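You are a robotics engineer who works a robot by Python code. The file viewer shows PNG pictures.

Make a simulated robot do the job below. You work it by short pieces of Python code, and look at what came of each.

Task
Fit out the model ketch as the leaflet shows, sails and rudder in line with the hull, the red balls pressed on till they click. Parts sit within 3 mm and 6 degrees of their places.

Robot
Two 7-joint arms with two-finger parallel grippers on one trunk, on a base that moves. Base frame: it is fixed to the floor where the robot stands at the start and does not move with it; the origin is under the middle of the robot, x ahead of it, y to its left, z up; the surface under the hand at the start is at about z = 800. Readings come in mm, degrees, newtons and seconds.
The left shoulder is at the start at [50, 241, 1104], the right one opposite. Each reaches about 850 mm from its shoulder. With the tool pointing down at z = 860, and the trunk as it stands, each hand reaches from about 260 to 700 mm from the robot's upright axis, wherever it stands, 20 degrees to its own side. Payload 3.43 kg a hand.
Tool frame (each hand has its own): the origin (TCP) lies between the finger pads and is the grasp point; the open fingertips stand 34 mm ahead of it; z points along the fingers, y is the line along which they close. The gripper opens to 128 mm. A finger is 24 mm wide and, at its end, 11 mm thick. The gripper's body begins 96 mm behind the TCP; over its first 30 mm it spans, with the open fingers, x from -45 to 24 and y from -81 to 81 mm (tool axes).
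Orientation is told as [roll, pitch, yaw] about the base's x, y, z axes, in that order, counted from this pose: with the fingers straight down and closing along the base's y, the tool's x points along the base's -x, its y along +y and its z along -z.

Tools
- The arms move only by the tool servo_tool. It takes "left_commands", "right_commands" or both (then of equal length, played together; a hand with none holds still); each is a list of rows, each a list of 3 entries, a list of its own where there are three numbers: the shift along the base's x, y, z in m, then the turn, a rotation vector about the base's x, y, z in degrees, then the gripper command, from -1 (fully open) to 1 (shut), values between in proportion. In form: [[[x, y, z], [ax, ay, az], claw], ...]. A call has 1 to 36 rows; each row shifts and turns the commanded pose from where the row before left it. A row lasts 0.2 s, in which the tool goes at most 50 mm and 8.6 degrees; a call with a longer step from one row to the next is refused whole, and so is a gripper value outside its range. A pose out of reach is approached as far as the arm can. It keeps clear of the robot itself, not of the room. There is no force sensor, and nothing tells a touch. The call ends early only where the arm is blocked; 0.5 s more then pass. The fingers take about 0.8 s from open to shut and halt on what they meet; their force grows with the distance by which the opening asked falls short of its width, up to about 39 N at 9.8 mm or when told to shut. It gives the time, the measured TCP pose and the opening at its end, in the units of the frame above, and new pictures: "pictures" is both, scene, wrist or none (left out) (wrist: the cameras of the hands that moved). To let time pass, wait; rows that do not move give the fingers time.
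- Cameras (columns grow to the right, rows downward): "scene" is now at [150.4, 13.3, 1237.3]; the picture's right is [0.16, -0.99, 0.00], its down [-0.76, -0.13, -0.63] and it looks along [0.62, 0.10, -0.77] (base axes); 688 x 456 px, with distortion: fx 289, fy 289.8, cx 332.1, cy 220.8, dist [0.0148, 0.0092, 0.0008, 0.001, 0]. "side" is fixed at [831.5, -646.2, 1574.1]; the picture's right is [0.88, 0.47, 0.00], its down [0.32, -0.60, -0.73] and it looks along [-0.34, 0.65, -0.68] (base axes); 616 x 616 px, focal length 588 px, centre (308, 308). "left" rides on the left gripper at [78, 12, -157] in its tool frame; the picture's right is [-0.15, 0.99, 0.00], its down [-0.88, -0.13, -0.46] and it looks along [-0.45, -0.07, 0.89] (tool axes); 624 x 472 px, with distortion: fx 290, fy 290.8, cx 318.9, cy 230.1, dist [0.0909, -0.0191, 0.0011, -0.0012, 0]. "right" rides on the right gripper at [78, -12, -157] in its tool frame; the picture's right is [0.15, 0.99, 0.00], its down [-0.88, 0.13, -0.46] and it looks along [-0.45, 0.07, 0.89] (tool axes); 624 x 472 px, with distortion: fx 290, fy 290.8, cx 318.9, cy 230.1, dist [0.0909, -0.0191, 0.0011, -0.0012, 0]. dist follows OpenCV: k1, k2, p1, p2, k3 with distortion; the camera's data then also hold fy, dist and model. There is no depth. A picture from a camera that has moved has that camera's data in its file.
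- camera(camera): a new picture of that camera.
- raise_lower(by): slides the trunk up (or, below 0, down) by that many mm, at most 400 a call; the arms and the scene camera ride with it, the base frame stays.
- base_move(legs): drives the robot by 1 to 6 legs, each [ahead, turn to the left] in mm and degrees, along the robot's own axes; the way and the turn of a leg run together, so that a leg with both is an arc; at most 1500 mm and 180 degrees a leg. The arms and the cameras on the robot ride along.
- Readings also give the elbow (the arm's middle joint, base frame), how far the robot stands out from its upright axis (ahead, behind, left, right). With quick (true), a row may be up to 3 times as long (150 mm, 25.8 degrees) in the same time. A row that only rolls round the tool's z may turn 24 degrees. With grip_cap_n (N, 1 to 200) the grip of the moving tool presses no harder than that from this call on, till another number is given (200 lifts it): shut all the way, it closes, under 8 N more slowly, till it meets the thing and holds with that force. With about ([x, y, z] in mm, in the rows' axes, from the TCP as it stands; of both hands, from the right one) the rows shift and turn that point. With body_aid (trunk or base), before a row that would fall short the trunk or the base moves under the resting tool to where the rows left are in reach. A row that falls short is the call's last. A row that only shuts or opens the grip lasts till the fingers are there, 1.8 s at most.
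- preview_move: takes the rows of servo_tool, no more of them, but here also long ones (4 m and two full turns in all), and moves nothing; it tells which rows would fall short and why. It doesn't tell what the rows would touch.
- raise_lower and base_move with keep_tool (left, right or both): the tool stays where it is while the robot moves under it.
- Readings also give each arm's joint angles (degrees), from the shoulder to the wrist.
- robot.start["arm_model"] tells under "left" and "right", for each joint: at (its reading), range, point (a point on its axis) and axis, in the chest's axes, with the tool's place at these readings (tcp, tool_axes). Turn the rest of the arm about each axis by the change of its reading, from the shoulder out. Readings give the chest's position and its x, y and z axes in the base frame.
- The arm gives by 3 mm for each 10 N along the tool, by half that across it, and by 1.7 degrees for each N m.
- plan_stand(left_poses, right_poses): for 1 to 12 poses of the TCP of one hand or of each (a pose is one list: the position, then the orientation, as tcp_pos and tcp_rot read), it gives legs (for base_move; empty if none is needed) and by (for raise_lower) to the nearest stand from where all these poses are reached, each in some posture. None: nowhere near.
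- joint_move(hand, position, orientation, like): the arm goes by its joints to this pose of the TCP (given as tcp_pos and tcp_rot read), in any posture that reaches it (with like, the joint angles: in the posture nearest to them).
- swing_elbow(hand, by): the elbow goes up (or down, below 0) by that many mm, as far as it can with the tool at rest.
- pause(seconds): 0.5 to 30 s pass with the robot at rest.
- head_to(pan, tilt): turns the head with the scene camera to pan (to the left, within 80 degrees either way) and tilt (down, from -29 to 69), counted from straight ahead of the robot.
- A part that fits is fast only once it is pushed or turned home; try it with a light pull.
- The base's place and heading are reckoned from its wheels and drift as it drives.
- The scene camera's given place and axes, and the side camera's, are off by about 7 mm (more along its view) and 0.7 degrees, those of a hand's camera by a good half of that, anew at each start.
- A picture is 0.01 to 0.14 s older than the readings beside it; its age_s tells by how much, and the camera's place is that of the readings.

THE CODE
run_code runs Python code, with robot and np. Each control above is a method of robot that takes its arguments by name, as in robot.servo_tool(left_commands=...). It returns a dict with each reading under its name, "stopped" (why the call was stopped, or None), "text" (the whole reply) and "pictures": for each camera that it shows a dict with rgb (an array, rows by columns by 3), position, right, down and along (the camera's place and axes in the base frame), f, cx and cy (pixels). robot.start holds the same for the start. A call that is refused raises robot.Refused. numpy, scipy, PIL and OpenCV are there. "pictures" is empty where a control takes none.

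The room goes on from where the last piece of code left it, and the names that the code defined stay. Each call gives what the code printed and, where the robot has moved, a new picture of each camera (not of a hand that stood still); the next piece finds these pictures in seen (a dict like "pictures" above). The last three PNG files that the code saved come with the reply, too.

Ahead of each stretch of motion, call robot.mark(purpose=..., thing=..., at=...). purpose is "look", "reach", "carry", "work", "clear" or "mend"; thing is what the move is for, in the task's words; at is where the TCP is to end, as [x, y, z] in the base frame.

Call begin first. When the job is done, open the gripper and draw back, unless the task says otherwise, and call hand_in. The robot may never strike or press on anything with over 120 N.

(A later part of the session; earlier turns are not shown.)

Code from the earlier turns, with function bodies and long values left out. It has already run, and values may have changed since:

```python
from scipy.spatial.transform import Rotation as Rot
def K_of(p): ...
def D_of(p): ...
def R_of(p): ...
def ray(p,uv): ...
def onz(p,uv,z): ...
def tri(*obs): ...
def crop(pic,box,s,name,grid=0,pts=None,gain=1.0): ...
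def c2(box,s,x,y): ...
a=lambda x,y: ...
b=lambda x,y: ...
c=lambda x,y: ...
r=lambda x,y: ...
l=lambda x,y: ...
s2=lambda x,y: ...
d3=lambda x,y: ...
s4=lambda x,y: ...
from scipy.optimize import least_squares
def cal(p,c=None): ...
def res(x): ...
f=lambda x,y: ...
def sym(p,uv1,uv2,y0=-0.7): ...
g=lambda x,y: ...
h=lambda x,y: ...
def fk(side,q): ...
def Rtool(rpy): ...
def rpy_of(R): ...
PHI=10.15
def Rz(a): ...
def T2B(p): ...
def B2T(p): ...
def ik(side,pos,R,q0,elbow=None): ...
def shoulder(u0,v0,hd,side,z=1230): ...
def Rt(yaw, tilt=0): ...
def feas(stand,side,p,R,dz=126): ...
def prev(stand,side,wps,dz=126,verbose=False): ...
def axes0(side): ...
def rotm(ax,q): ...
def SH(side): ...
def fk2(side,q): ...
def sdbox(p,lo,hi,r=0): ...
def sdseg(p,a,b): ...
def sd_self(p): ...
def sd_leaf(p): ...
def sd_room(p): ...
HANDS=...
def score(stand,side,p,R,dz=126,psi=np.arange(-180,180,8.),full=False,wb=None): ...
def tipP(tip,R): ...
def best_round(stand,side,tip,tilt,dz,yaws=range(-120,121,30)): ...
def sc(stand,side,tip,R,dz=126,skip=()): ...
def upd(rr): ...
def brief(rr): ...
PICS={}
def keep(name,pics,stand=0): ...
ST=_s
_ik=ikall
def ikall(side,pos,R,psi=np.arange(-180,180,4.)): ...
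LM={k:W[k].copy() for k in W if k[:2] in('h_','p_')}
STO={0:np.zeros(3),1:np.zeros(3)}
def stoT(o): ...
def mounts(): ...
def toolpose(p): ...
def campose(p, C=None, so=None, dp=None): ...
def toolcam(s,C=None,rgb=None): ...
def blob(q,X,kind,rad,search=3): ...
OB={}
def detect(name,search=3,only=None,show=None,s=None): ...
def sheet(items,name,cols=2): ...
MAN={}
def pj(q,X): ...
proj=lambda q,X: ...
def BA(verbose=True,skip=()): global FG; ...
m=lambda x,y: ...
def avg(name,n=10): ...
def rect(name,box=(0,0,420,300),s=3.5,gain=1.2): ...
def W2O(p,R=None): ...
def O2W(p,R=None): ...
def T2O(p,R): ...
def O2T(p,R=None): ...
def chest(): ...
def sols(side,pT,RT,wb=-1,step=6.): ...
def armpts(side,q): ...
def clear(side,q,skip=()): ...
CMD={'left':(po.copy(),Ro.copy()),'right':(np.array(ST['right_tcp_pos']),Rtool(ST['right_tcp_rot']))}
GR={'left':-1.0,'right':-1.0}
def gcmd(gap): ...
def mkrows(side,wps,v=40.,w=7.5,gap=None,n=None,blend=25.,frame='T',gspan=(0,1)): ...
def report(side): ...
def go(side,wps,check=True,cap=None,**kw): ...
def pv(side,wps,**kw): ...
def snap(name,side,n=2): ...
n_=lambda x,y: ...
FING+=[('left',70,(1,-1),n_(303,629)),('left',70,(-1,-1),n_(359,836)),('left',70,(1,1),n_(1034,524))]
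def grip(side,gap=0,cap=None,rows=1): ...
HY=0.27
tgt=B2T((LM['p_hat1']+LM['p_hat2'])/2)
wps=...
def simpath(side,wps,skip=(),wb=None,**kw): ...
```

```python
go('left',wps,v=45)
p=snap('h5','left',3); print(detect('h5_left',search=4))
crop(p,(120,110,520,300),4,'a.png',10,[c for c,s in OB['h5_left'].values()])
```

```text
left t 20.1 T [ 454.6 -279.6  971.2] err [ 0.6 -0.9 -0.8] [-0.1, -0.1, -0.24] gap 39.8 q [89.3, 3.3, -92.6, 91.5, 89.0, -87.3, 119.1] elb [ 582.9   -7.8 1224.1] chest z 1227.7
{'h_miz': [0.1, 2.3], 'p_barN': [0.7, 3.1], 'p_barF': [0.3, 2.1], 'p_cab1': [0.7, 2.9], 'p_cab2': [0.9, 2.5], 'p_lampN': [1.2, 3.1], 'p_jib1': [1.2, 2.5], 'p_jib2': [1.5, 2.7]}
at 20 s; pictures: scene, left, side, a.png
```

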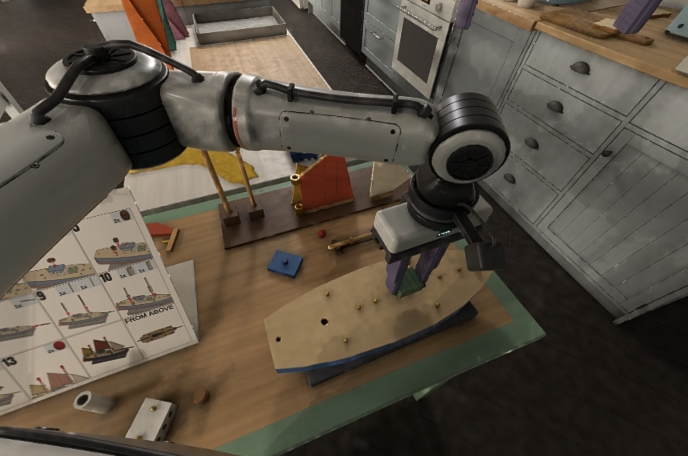

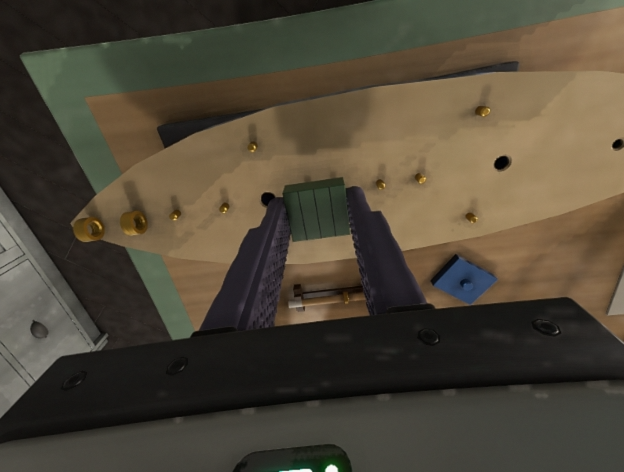

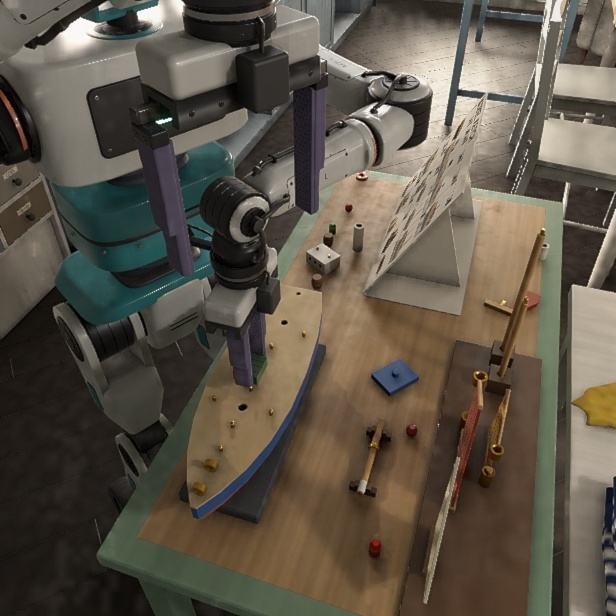

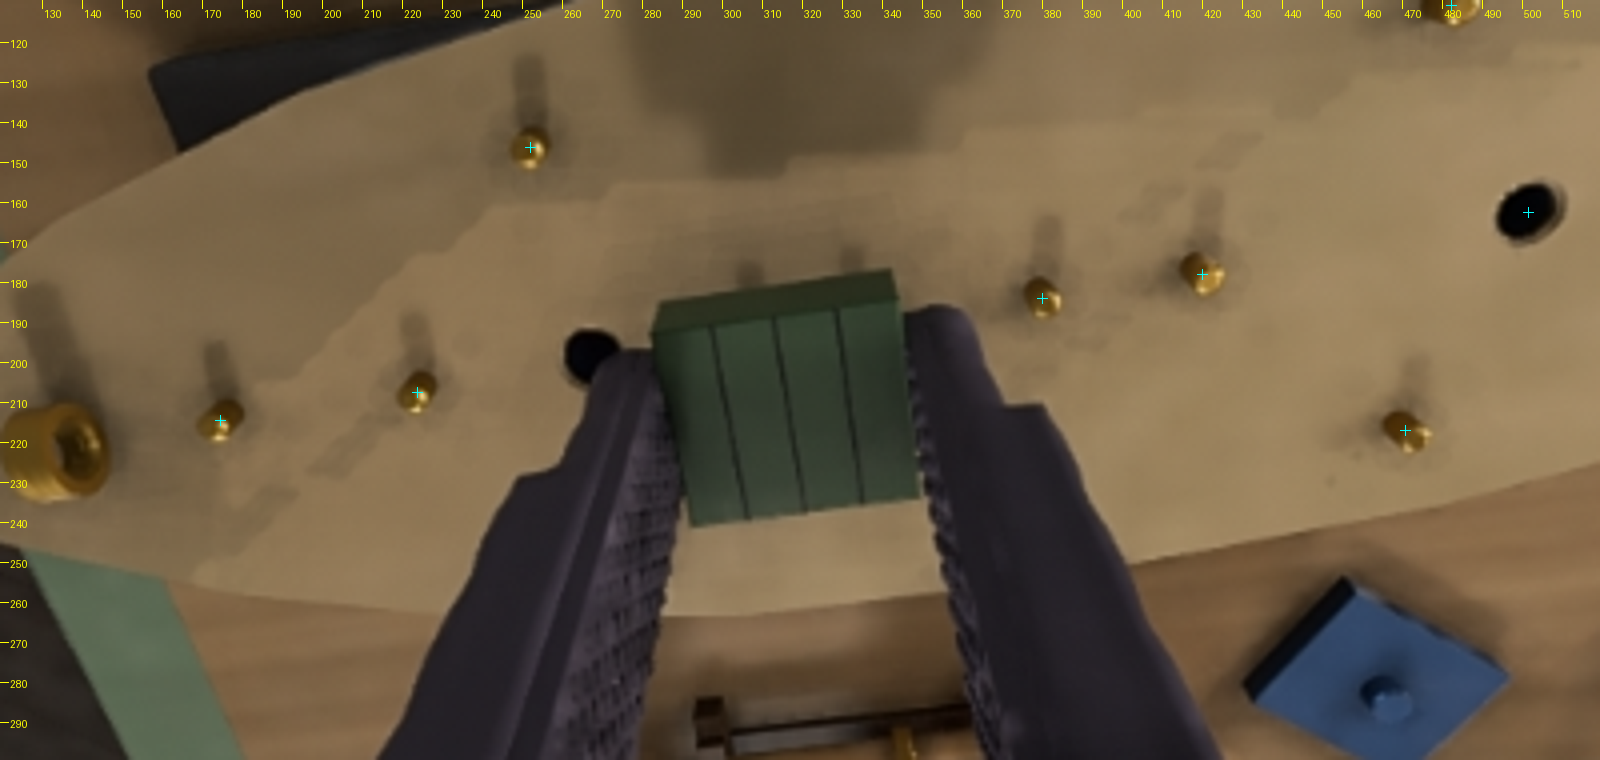

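```python
o_=lambda x,y:c2((120,110),4,x,y)
p6=lambda x,y:c2((250,150),6,x,y)
FING+=[('left',56,(1,-1),p6(143,292)),('left',56,(-1,-1),p6(186,464)),('left',56,(1,1),p6(642,217))]
for nm,f_,uvs in [('h2_left',n_,[(839,333),(868,603),(571,642),(528,373)]),('h0_left',m,[(1338,146),(1411,259),(1250,396),(1184,285)]),('h3_left',p6,[(577,207),(611,507),(269,557),(202,260)]),('h1_left',lambda x,y:c2((60,10),5.5,x,y),[(1493,208),(1506,365),(1364,391),(1338,236)]),('s0_side',b,[(1226,290),(1314,298),(1318,344),(1224,337)])]:
    for i,uv in enumerate(uvs): MAN.setdefault(nm,{})['hatc%d'%i]=(np.array(f_(*uv)),0.6 if nm!='s0_side' else 0.9)
for i,x in enumerate([(801.6,450.4),(836.9,454.5),(841.3,415),(805.5,411.6)]): LM['hatc%d'%i]=T2B([*x,815])
BA()
for n in PICS:
    if 'dp' in PICS[n]: print(n,np.round(PICS[n]['dp'],2).tolist())
for i in range(4): print(B2T(LM['hatc%d'%i]))
def fitbox(side,corners,dims,x0,fix=None):
    # corners: list of ((sx,sy,top),uv); box in tool frame: centre of bottom face at x0[:3], yaw, tilts
    q=toolcam(side)
    def f(x):
        R=Rot.from_euler('xyz',x[3:6],degrees=True).as_matrix(); d=x[6:9]
        X=[x[:3]+R@[sx*d[0]/2,sy*d[1]/2,-t*d[2]] for (sx,sy,t),uv in corners]
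        return np.r_[((pj(q,np.array(X))-[uv for c,uv in corners])/0.35).ravel(),x[3:5]/0.4,(x[6:9]-dims)/[0.5,0.3,1.5],(x[2]-x0[2])/1.0]
    s=least_squares(f,np.r_[x0,0,0,0,dims]); return s.x,np.abs(s.fun).max()
cs=[((1,-1,1),o_(651,333)),((1,1,1),o_(897,300)),((-1,1,1),o_(921,497)),((-1,-1,1),o_(691,526)),((1,-1,0),o_(659,302)),((1,1,0),o_(892,268))]
xb,e_=fitbox('left',cs,[36,40,14],[0,0,37.5]); print(np.round(xb,2).tolist(),e_)
```

```text
rms 0.4 max 3.2 FG [11.55, 0.64, 33.73]
scene [-1.39, -1.94, 3.05, -0.38, 0.59, 0.4] [0.97, 1.44, 0.95, 0.15, 0.1, 0.07]
side [-3.12, 1.09, 1.58, -0.2, 0.01, 0.04] [1.9, 1.93, 1.67, 0.11, 0.11, 0.12]
left [0.47, -1.51, 3.47, 0.14, -0.03, -0.32] [0.24, 0.36, 0.76, 0.08, 0.06, 0.05]
right [3.16, -0.86, 3.82, 0.3, 0.09, -0.1] [0.42, 0.44, 0.7, 0.1, 0.1, 0.06]
stands {1: [1.1, 1.29, 0.04]} deck z 903.18 +- 0.88
s0_scene [-0.2, 0.09, 0.02, 0.01, 0.02, 0.0]
s0_right [0.08, 0.21, 0.31, 0.01, -0.0, 0.03]
s0_left [0.06, 0.04, -0.04, -0.0, -0.01, 0.0]
s1_scene [-0.04, -0.01, -0.06, 0.01, 0.01, -0.0]
s1_right [0.22, -0.21, -0.23, -0.03, -0.03, -0.04]
s1_left [-0.1, -0.1, 0.14, -0.05, 0.01, 0.01]
h0_scene [0.23, -0.15, 0.02, -0.02, -0.03, 0.01]
h0_right [0.01, 0.3, 0.0, 0.04, -0.0, -0.03]
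h0_left [0.09, 0.38, -0.07, 0.06, -0.01, 0.07]
h1_left [0.34, -0.27, 0.07, -0.03, -0.04, -0.01]
h2_left [-0.31, -0.16, -0.03, -0.01, 0.01, 0.0]
h3_left [0.05, 0.22, -0.08, 0.0, 0.0, 0.0]
h5_left [-0.41, -0.32, -0.03, 0.01, 0.0, -0.02]
[802.2 451.1 812.2]
[837.  454.8 814.8]
[841.3 415.3 815.4]
[805.6 411.5 814.8]
[0.11, -0.08, 37.92, -0.09, 0.18, 0.3, 35.73, 39.89, 15.22] 1.158479474822067
at 20 s; pictures: none, as the robot has not moved
```

```python
del MAN['h0_left']['hatc0']
def locate(name,extra=None,prior=(0.8,0.08),verbose=True):
    p=PICS[name]; o={**OB.get(name,{}),**MAN.get(name,{})}; ks=list(o)
    X=np.array([LM[k] for k in ks]);U=np.array([o[k][0] for k in ks]);S_=np.array([o[k][1] for k in ks])
    f=lambda d:np.r_[((pj(campose(p,dp=d),X)-U)/S_[:,None]).ravel(),d/np.repeat(prior,3)]
    s=least_squares(f,np.zeros(6),loss='soft_l1',f_scale=1.5); p['dp']=s.x
    if verbose: print(name,'dp',np.round(s.x,2).tolist(),'n',len(ks),'max res',round(np.abs(s.fun[:-6]).max(),1))
def toolT(name):
    p=PICS[name]; campose(p); T,R=p['tp']; d=p.get('dp',np.zeros(6)); T=T+d[:3]; R=Rot.from_rotvec(np.radians(d[3:])).as_matrix()@R
    Rs,ts=stoT(STO[p['stand']]); return B2T(Rs@T+ts),Rz(-PHI)@Rs@R
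def cmdT(side): return O2T(*CMD[side])
def aim(side,name,ptool,target,Rwant=None):
    # commanded pose (table frame) that puts tool point ptool on target, corrected by the picture
    T,R=toolT(name); Tc,Rc=cmdT(side); dR=np.eye(3) if Rwant is None else Rwant@R.T
    now=T+R@ptool; Tn=np.array(target)-dR@R@ptool
    print('part now',np.round(now,2).tolist(),'target',np.round(target,2).tolist(),'turn',np.round(Rot.from_matrix(dR).as_rotvec(degrees=True),2).tolist())
    return Tc+(Tn-T),dR@Rc
ZD=LM['h_miz'][2]; tgt=B2T((LM['p_hat1']+LM['p_hat2'])/2); dv=B2T(LM['p_jib2'])-B2T(LM['h_rud']); HY=np.degrees(np.arctan2(dv[0],-dv[1])); print(HY)
Rpart=Rot.from_euler('xyz',[0,0,xb[5]],degrees=True).as_matrix()
Tn,Rn=aim('left','h5_left',xb[:3],[tgt[0],tgt[1],ZD],Rt(HY)@Rpart.T)
go('left',[(Tn+[0,0,14],Rn),(Tn+[0,0,5],Rn)],v=8,blend=0)
p=snap('h6','left',2); print(detect('h6_left',search=3)); locate('h6_left'); aim('left','h6_left',xb[:3],[tgt[0],tgt[1],ZD],Rt(HY)@Rpart.T)
crop(p,(220,130,420,270),7,'a.png',10,[o_(*x) for x in[(651,333),(897,300),(921,497),(691,526)]])
```

```text
0.2858487508588339
part now [454.57, -279.2, 933.8] target [455.53, -277.98, 903.18] turn [0.1, 0.13, 0.68]
left t 21.4 T [ 455.1 -277.6  952. ] err [ 0.7 -0.7  5.6] [-0.2, -0.03, 0.07] gap 39.8 q [87.0, 3.3, -94.1, 90.8, 87.0, -85.7, 119.6] elb [ 581.7   -5.8 1210.1] chest z 1228.2
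{'h_miz': [1.8, 0.1], 'p_barN': [1.9, -0.2], 'p_barF': [1.5, 0.5], 'p_cab1': [1.1, 0.1], 'p_cab2': [1.1, 0.5], 'p_lampN': [0.3, -0.0], 'p_jib1': [0.0, 0.5], 'p_jib2': [-0.1, 0.3]}
h6_left dp [0.21, -0.42, -1.09, -0.02, -0.0, -0.0] n 8 max res 0.6
part now [455.9, -278.68, 912.76] target [455.53, -277.98, 903.18] turn [0.08, -0.13, -0.39]
at 21 s; pictures: scene, left, side, a.png
```

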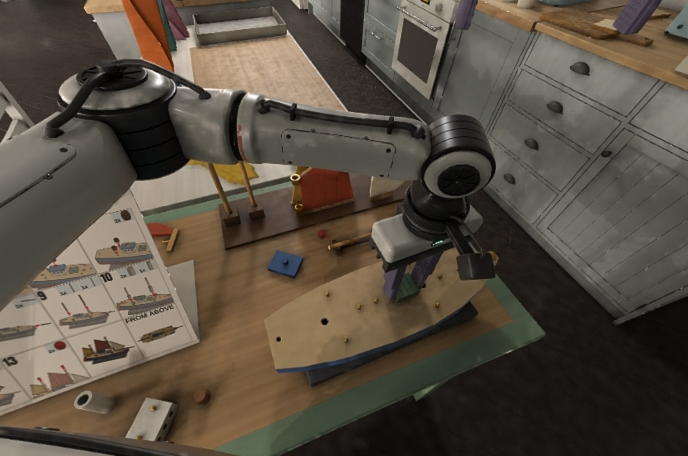

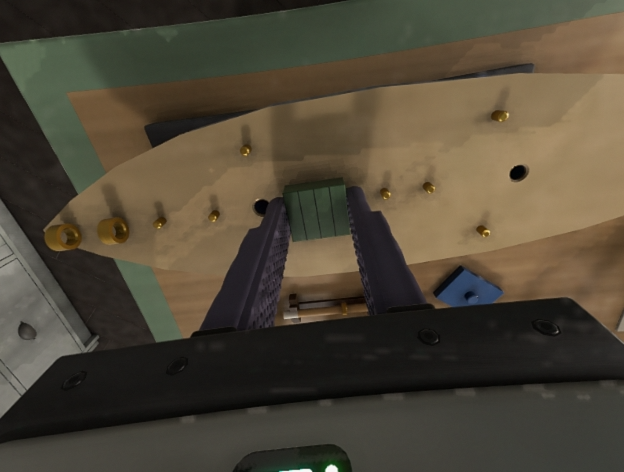

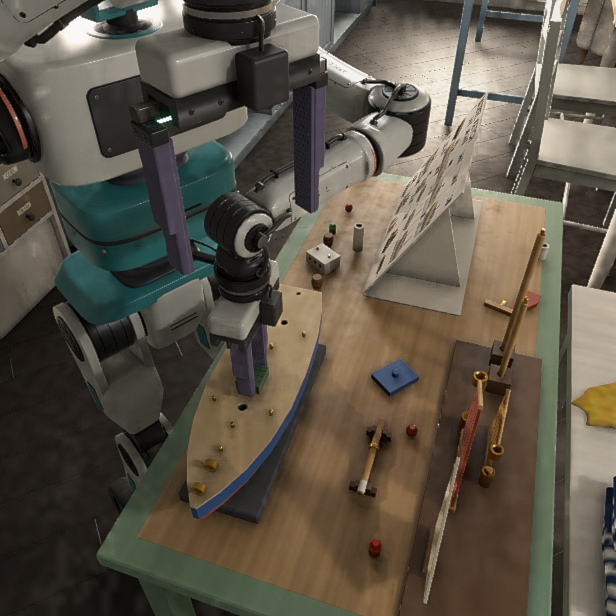

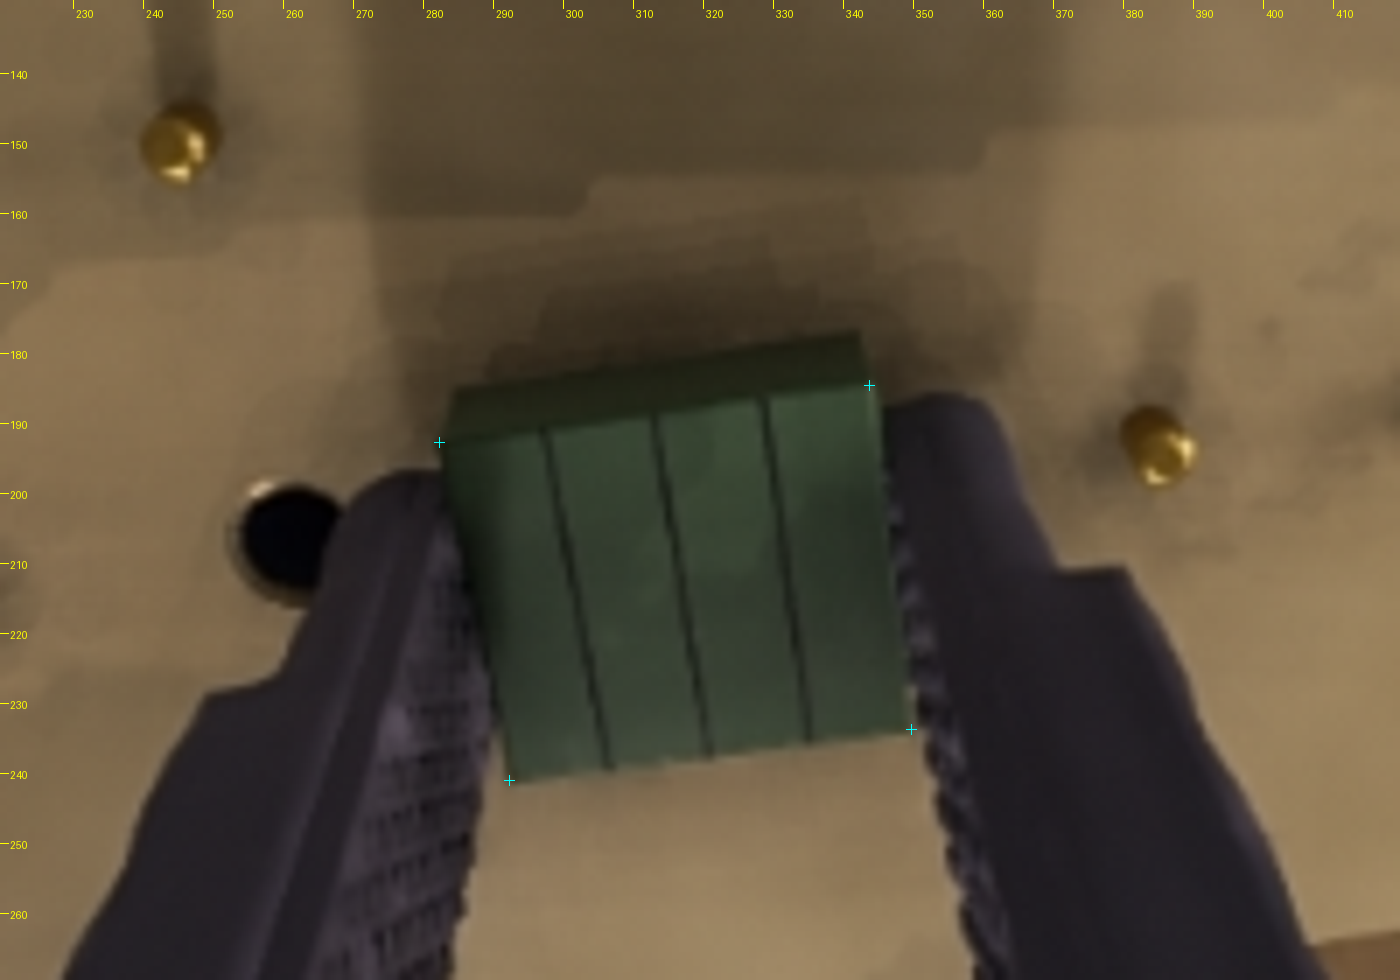

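```python
robot.mark(purpose='mend',thing='green hatch',at=W2O(T2B([tgt[0],tgt[1],941])).tolist())
Tc,Rc_=cmdT('left'); Rc_=Rz(-0.3)@Rc_
d=np.array([-0.4,0.7,0])
go('left',[(Tc+[0,0,5.3],Rc_),(Tc+d+[0,0,5.3],Rc_),(Tc+d+[0,0,2],Rc_)],v=2.5,blend=0)
p=snap('h7','left',2); detect('h7_left',search=3); locate('h7_left'); aim('left','h7_left',xb[:3],[tgt[0],tgt[1],ZD],Rt(HY)@Rpart.T)
```

```text
left t 22.6 T [ 453.8 -275.4  952. ] err [-0.2  0.9  3.6] [-0.2, 0.07, -0.13] gap 39.8 q [86.9, 3.6, -94.0, 91.3, 86.9, -85.7, 119.3] elb [ 584.5   -7.6 1210.5] chest z 1228.1
h7_left dp [0.35, -0.79, -1.42, -0.0, -0.01, -0.02] n 8 max res 0.4
part now [455.25, -277.41, 912.67] target [455.53, -277.98, 903.18] turn [0.12, -0.14, 0.13]
at 23 s; pictures: scene, side
```

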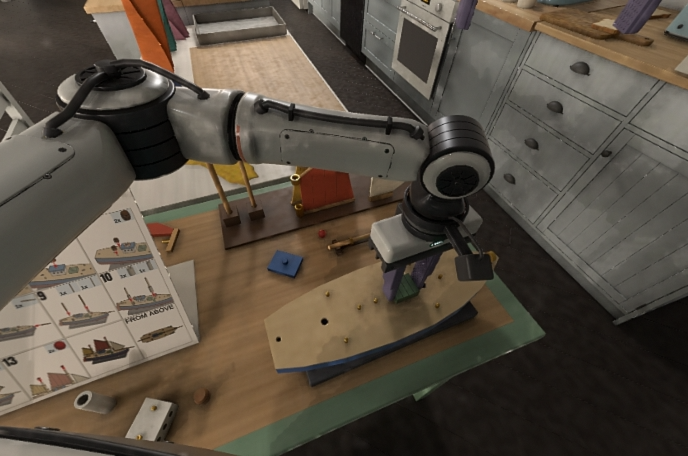

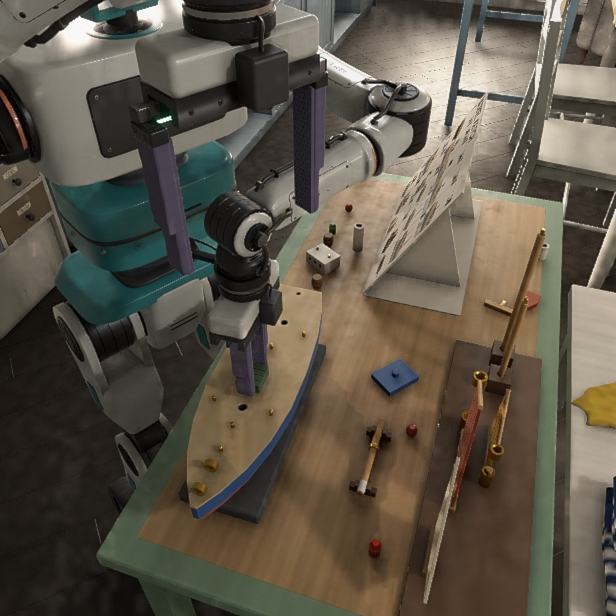

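```python
keep('h7',{'scene':seen['scene']},1)
ims=[rect(n,(90,30,350,130),5.5,1.2) for n in('s0_scene','s1_scene','s0_left','s1_left','h0_scene','h0_left')]
sheet(ims[:3],'a.png',1); sheet(ims[3:],'b.png',1)
```

```text
at 23 s; pictures: a.png, b.png
```

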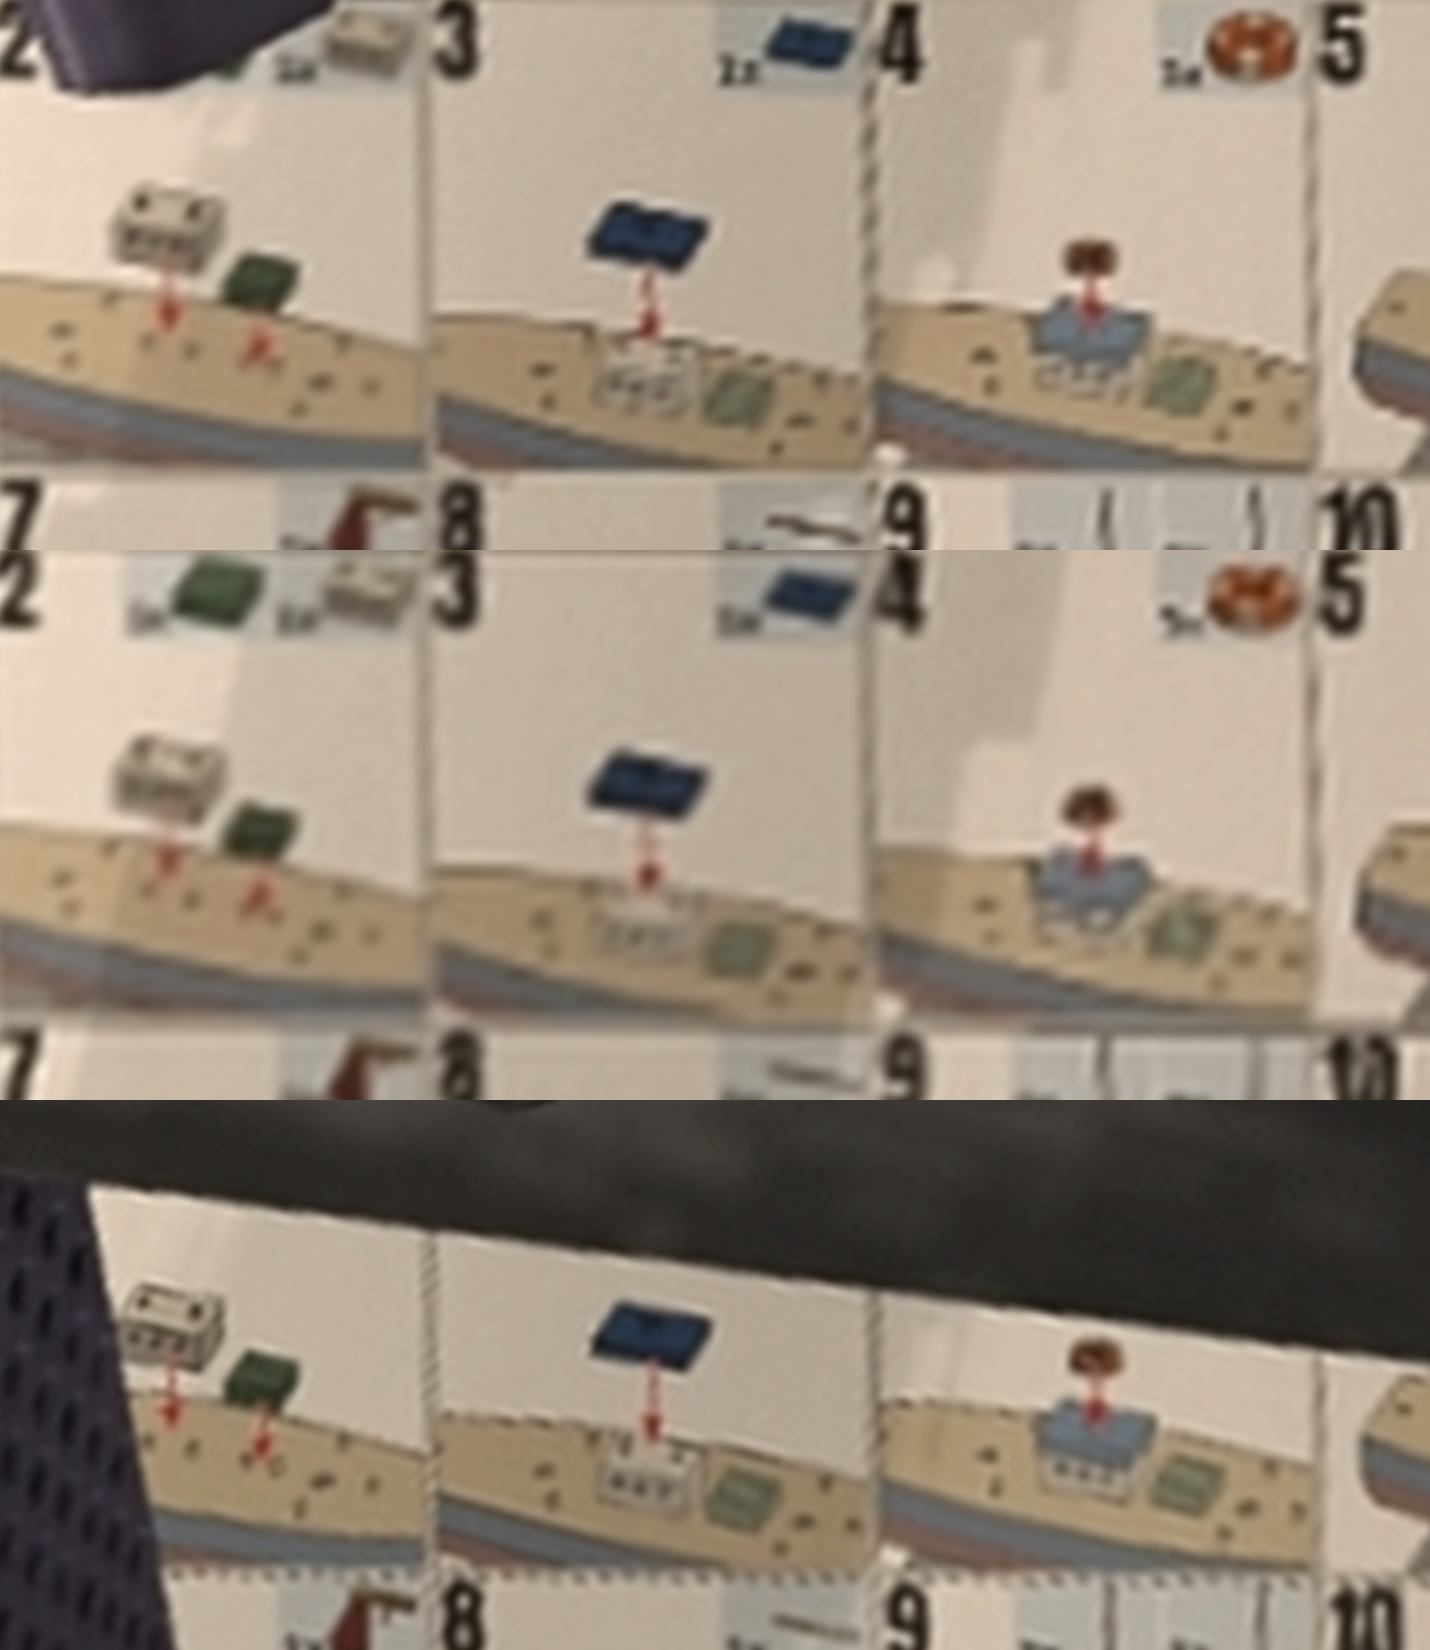

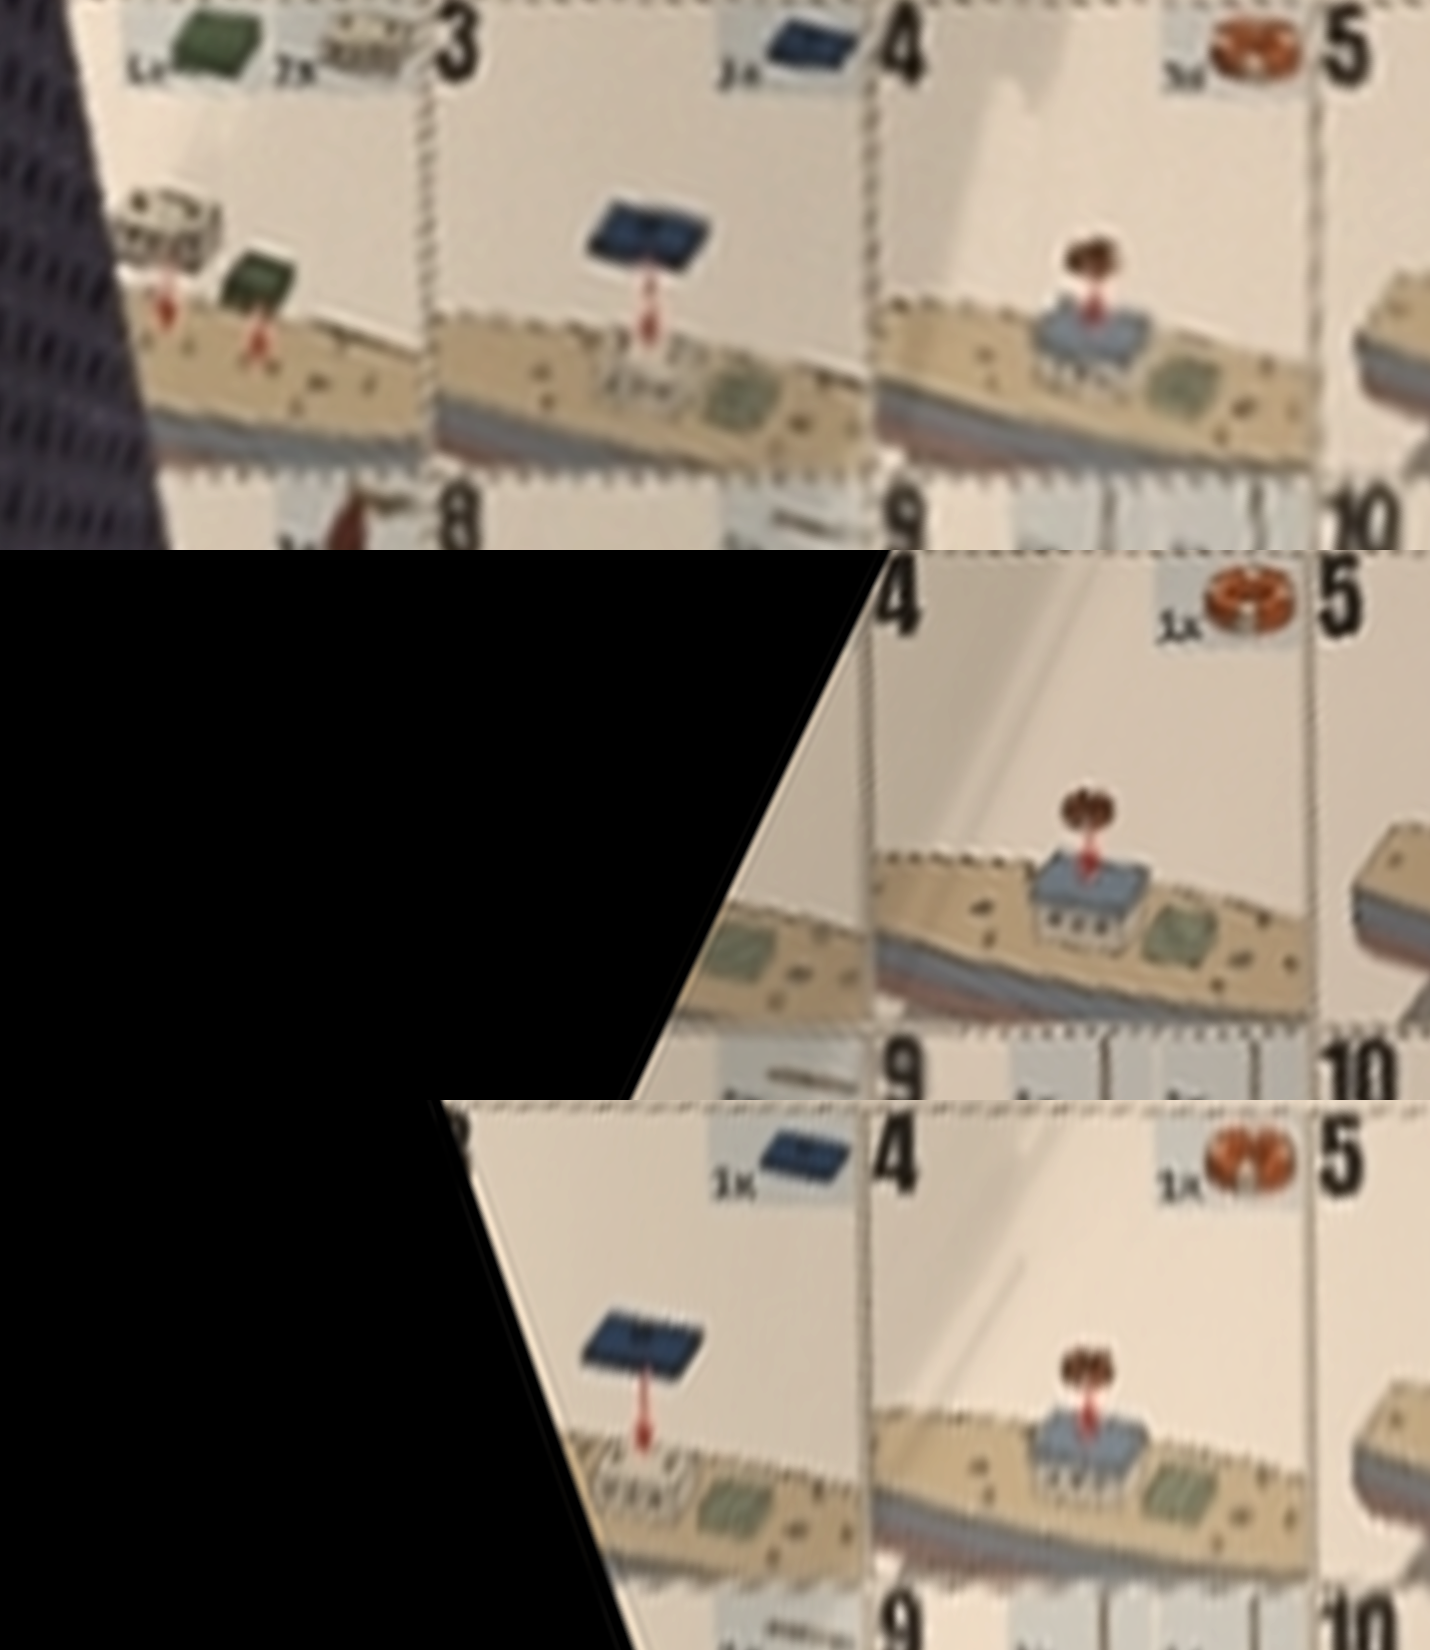

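```python
Tc,Rc_=cmdT('left'); Rn=Rz(-90)@Rc_
robot.mark(purpose='mend',thing='green hatch',at=W2O(T2B([tgt[0],tgt[1],941])).tolist())
go('left',[(Tc+[0,0,12],Rc_),(Tc+[0.3,-0.6,12],Rn)],v=10,w=20/2.6,blend=0)
p=snap('h8','left',2); print(detect('h8_left',search=4)); locate('h8_left'); aim('left','h8_left',xb[:3],[tgt[0],tgt[1],ZD],Rt(HY-90)@Rpart.T)
crop(p,(170,0,470,300),4.5,'a.png',10,[o_(*x) for x in[(651,333),(897,300),(921,497),(691,526)]]+[c for c,s in OB['h8_left'].values()])
```

```text
left t 26.0 T [ 455.5 -275.7  960.7] err [1.2 1.2 0.3] [-0.22, -0.1, -0.03] gap 39.8 q [88.4, 3.8, -93.9, 92.0, 88.0, -86.1, 29.8] elb [ 582.2   -7.3 1217.8] chest z 1229.2
{'p_cab1': [-1.1, 0.3], 'p_cab2': [-0.7, 0.4], 'p_jib1': [-0.9, 0.3]}
h8_left dp [0.61, 0.2, -0.14, 0.0, -0.01, 0.01] n 3 max res 0.5
part now [456.53, -275.75, 922.71] target [455.53, -277.98, 903.18] turn [0.12, 0.18, 0.05]
at 26 s; pictures: scene, left, side, a.png
```

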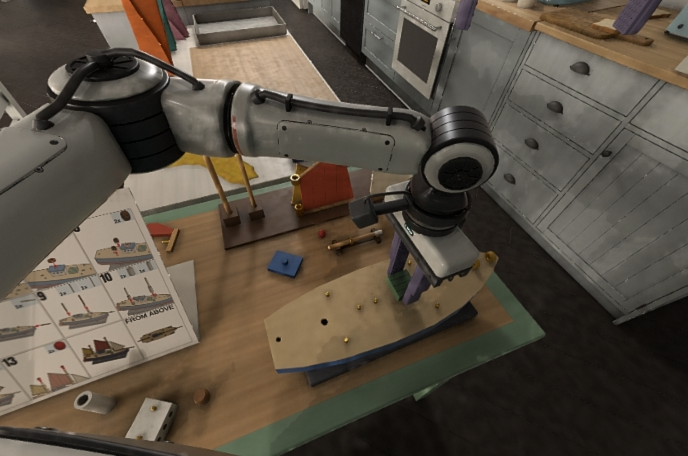

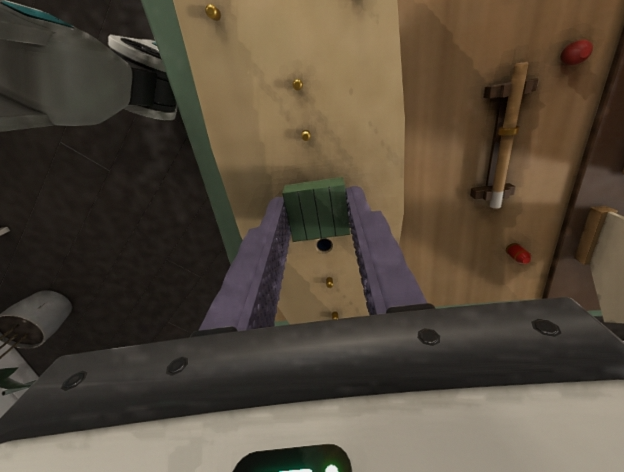

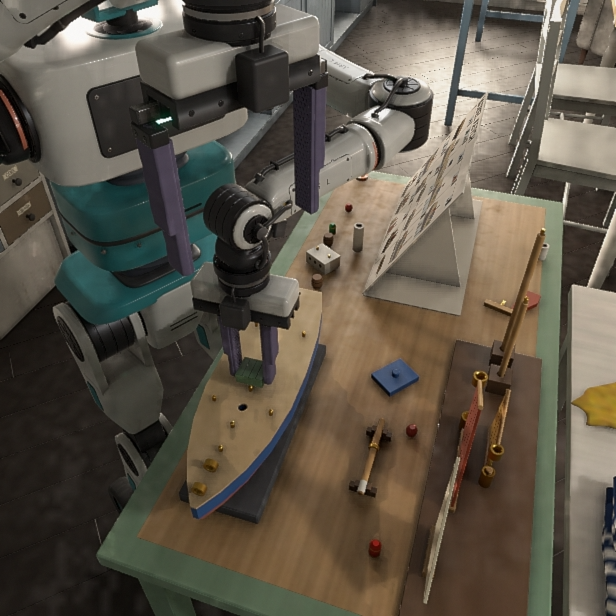

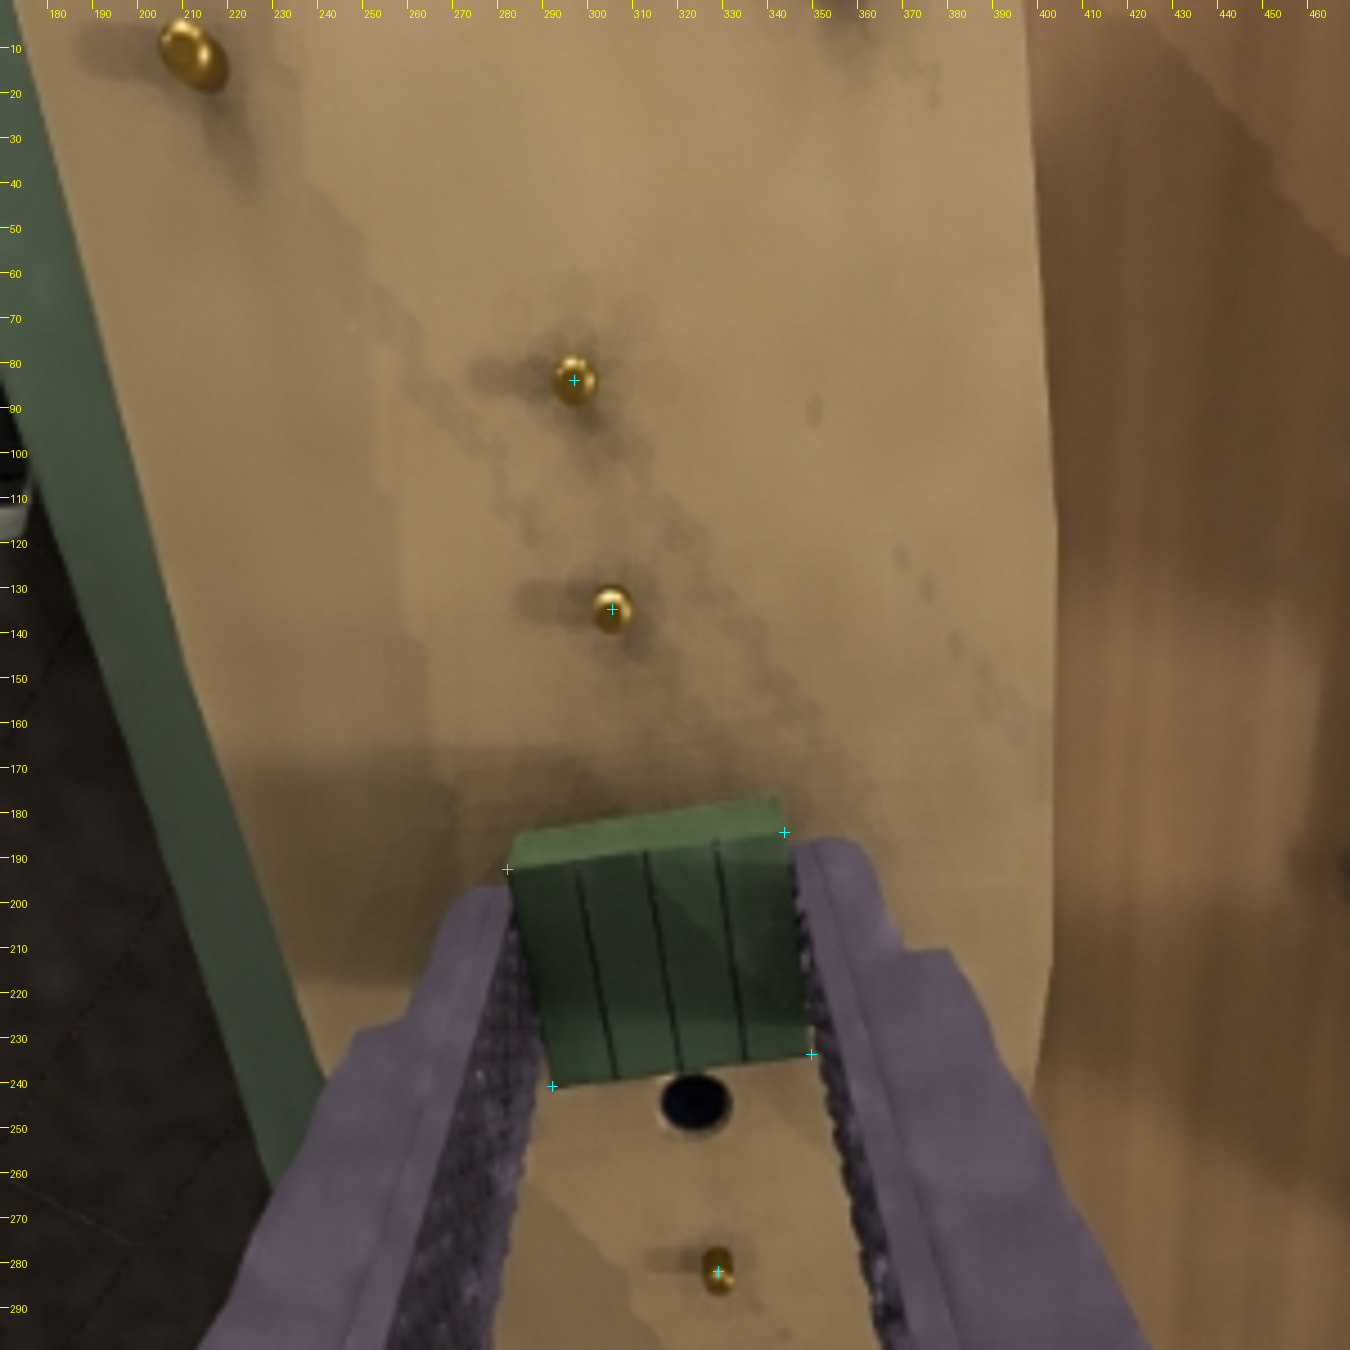

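```python
MAN['h8_left']={'h_main':(np.array(c2((170,0),4.5,695,1102)),0.4),'p_barN':(np.array(c2((170,0),4.5,193,55)),0.6)}
locate('h8_left'); Tn,Rn=aim('left','h8_left',xb[:3],[tgt[0],tgt[1],ZD],Rt(HY-90)@Rpart.T)
robot.mark(purpose='carry',thing='green hatch',at=W2O(T2B([tgt[0],tgt[1],941])).tolist())
go('left',[(Tn+[0,0,13],Rn),(Tn+[0,0,6],Rn)],v=5,blend=0)
p=snap('h9','left',2); print(detect('h9_left',search=4)); locate('h9_left'); aim('left','h9_left',xb[:3],[tgt[0],tgt[1],ZD],Rt(HY-90)@Rpart.T)
```

```text
h8_left dp [0.64, 0.15, -0.18, -0.01, -0.01, 0.02] n 5 max res 0.6
part now [456.56, -275.82, 922.67] target [455.53, -277.98, 903.18] turn [0.13, 0.18, 0.04]
left t 27.2 T [ 455.2 -278.5  948.4] err [1.8 0.6 1.5] [-0.06, 0.12, -0.07] gap 39.8 q [86.9, 3.2, -94.7, 90.8, 87.1, -85.2, 29.4] elb [ 581.2   -7.  1210. ] chest z 1229.2
{'p_cab1': [-1.9, 0.5], 'p_cab2': [-1.5, 0.6], 'p_jib1': [-0.9, 0.8]}
h9_left dp [0.92, 0.3, -0.54, 0.01, -0.0, -0.03] n 3 max res 0.7
part now [455.02, -277.91, 909.52] target [455.53, -277.98, 903.18] turn [-0.16, -0.2, 0.04]
at 27 s; pictures: scene, left, side
```

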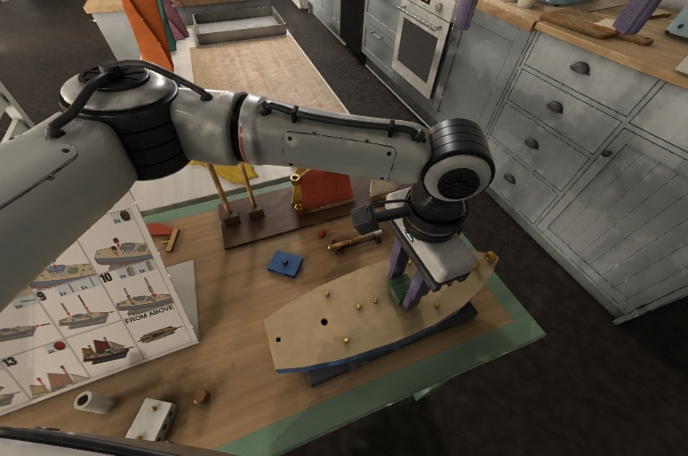

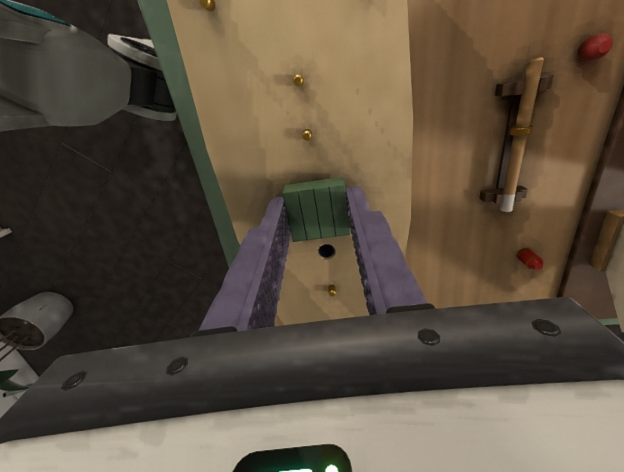

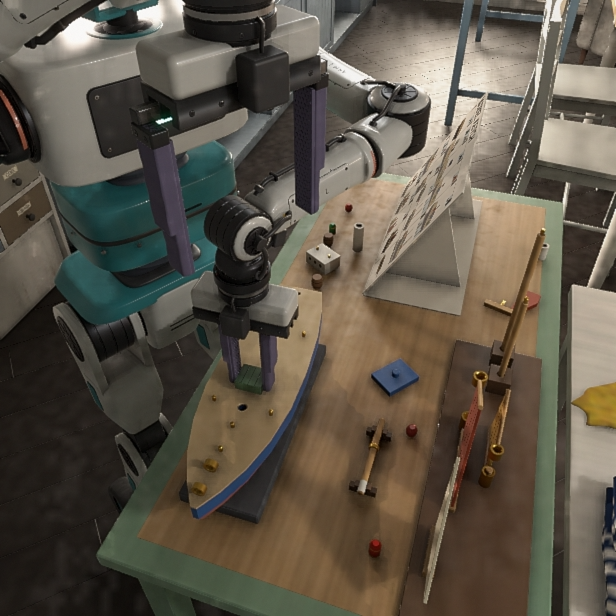

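```python
Tc,Rc_=cmdT('left')
robot.mark(purpose='work',thing='green hatch',at=W2O(T2B([tgt[0],tgt[1],941])).tolist())
go('left',[(Tc+[0.4,0,-8.3],Rc_)],v=3)
p=snap('h10','left',2); print(detect('h10_left',search=4)); locate('h10_left'); aim('left','h10_left',xb[:3],[tgt[0],tgt[1],ZD],Rt(HY-90)@Rpart.T)
crop(p,(220,130,420,270),5,'a.png',10,[o_(*x) for x in[(651,333),(897,300),(921,497),(691,526)]])
```

```text
left t 28.1 T [ 454.2 -277.4  942. ] err [0.4 1.8 3.4] [-0.06, 0.02, -0.07] gap 39.8 q [86.4, 3.0, -95.1, 90.4, 86.5, -84.8, 29.2] elb [ 580.2   -6.  1206.7] chest z 1229.4
{'h_main': [-1.3, -0.3], 'p_cab1': [-2.5, -0.7], 'p_cab2': [-1.9, -0.6], 'p_jib1': [-1.5, -0.4]}
h10_left dp [1.18, -0.28, -0.02, -0.01, -0.0, -0.04] n 4 max res 0.9
part now [454.97, -277.87, 904.01] target [455.53, -277.98, 903.18] turn [-0.17, -0.15, 0.09]
at 28 s; pictures: scene, left, side, a.png
```

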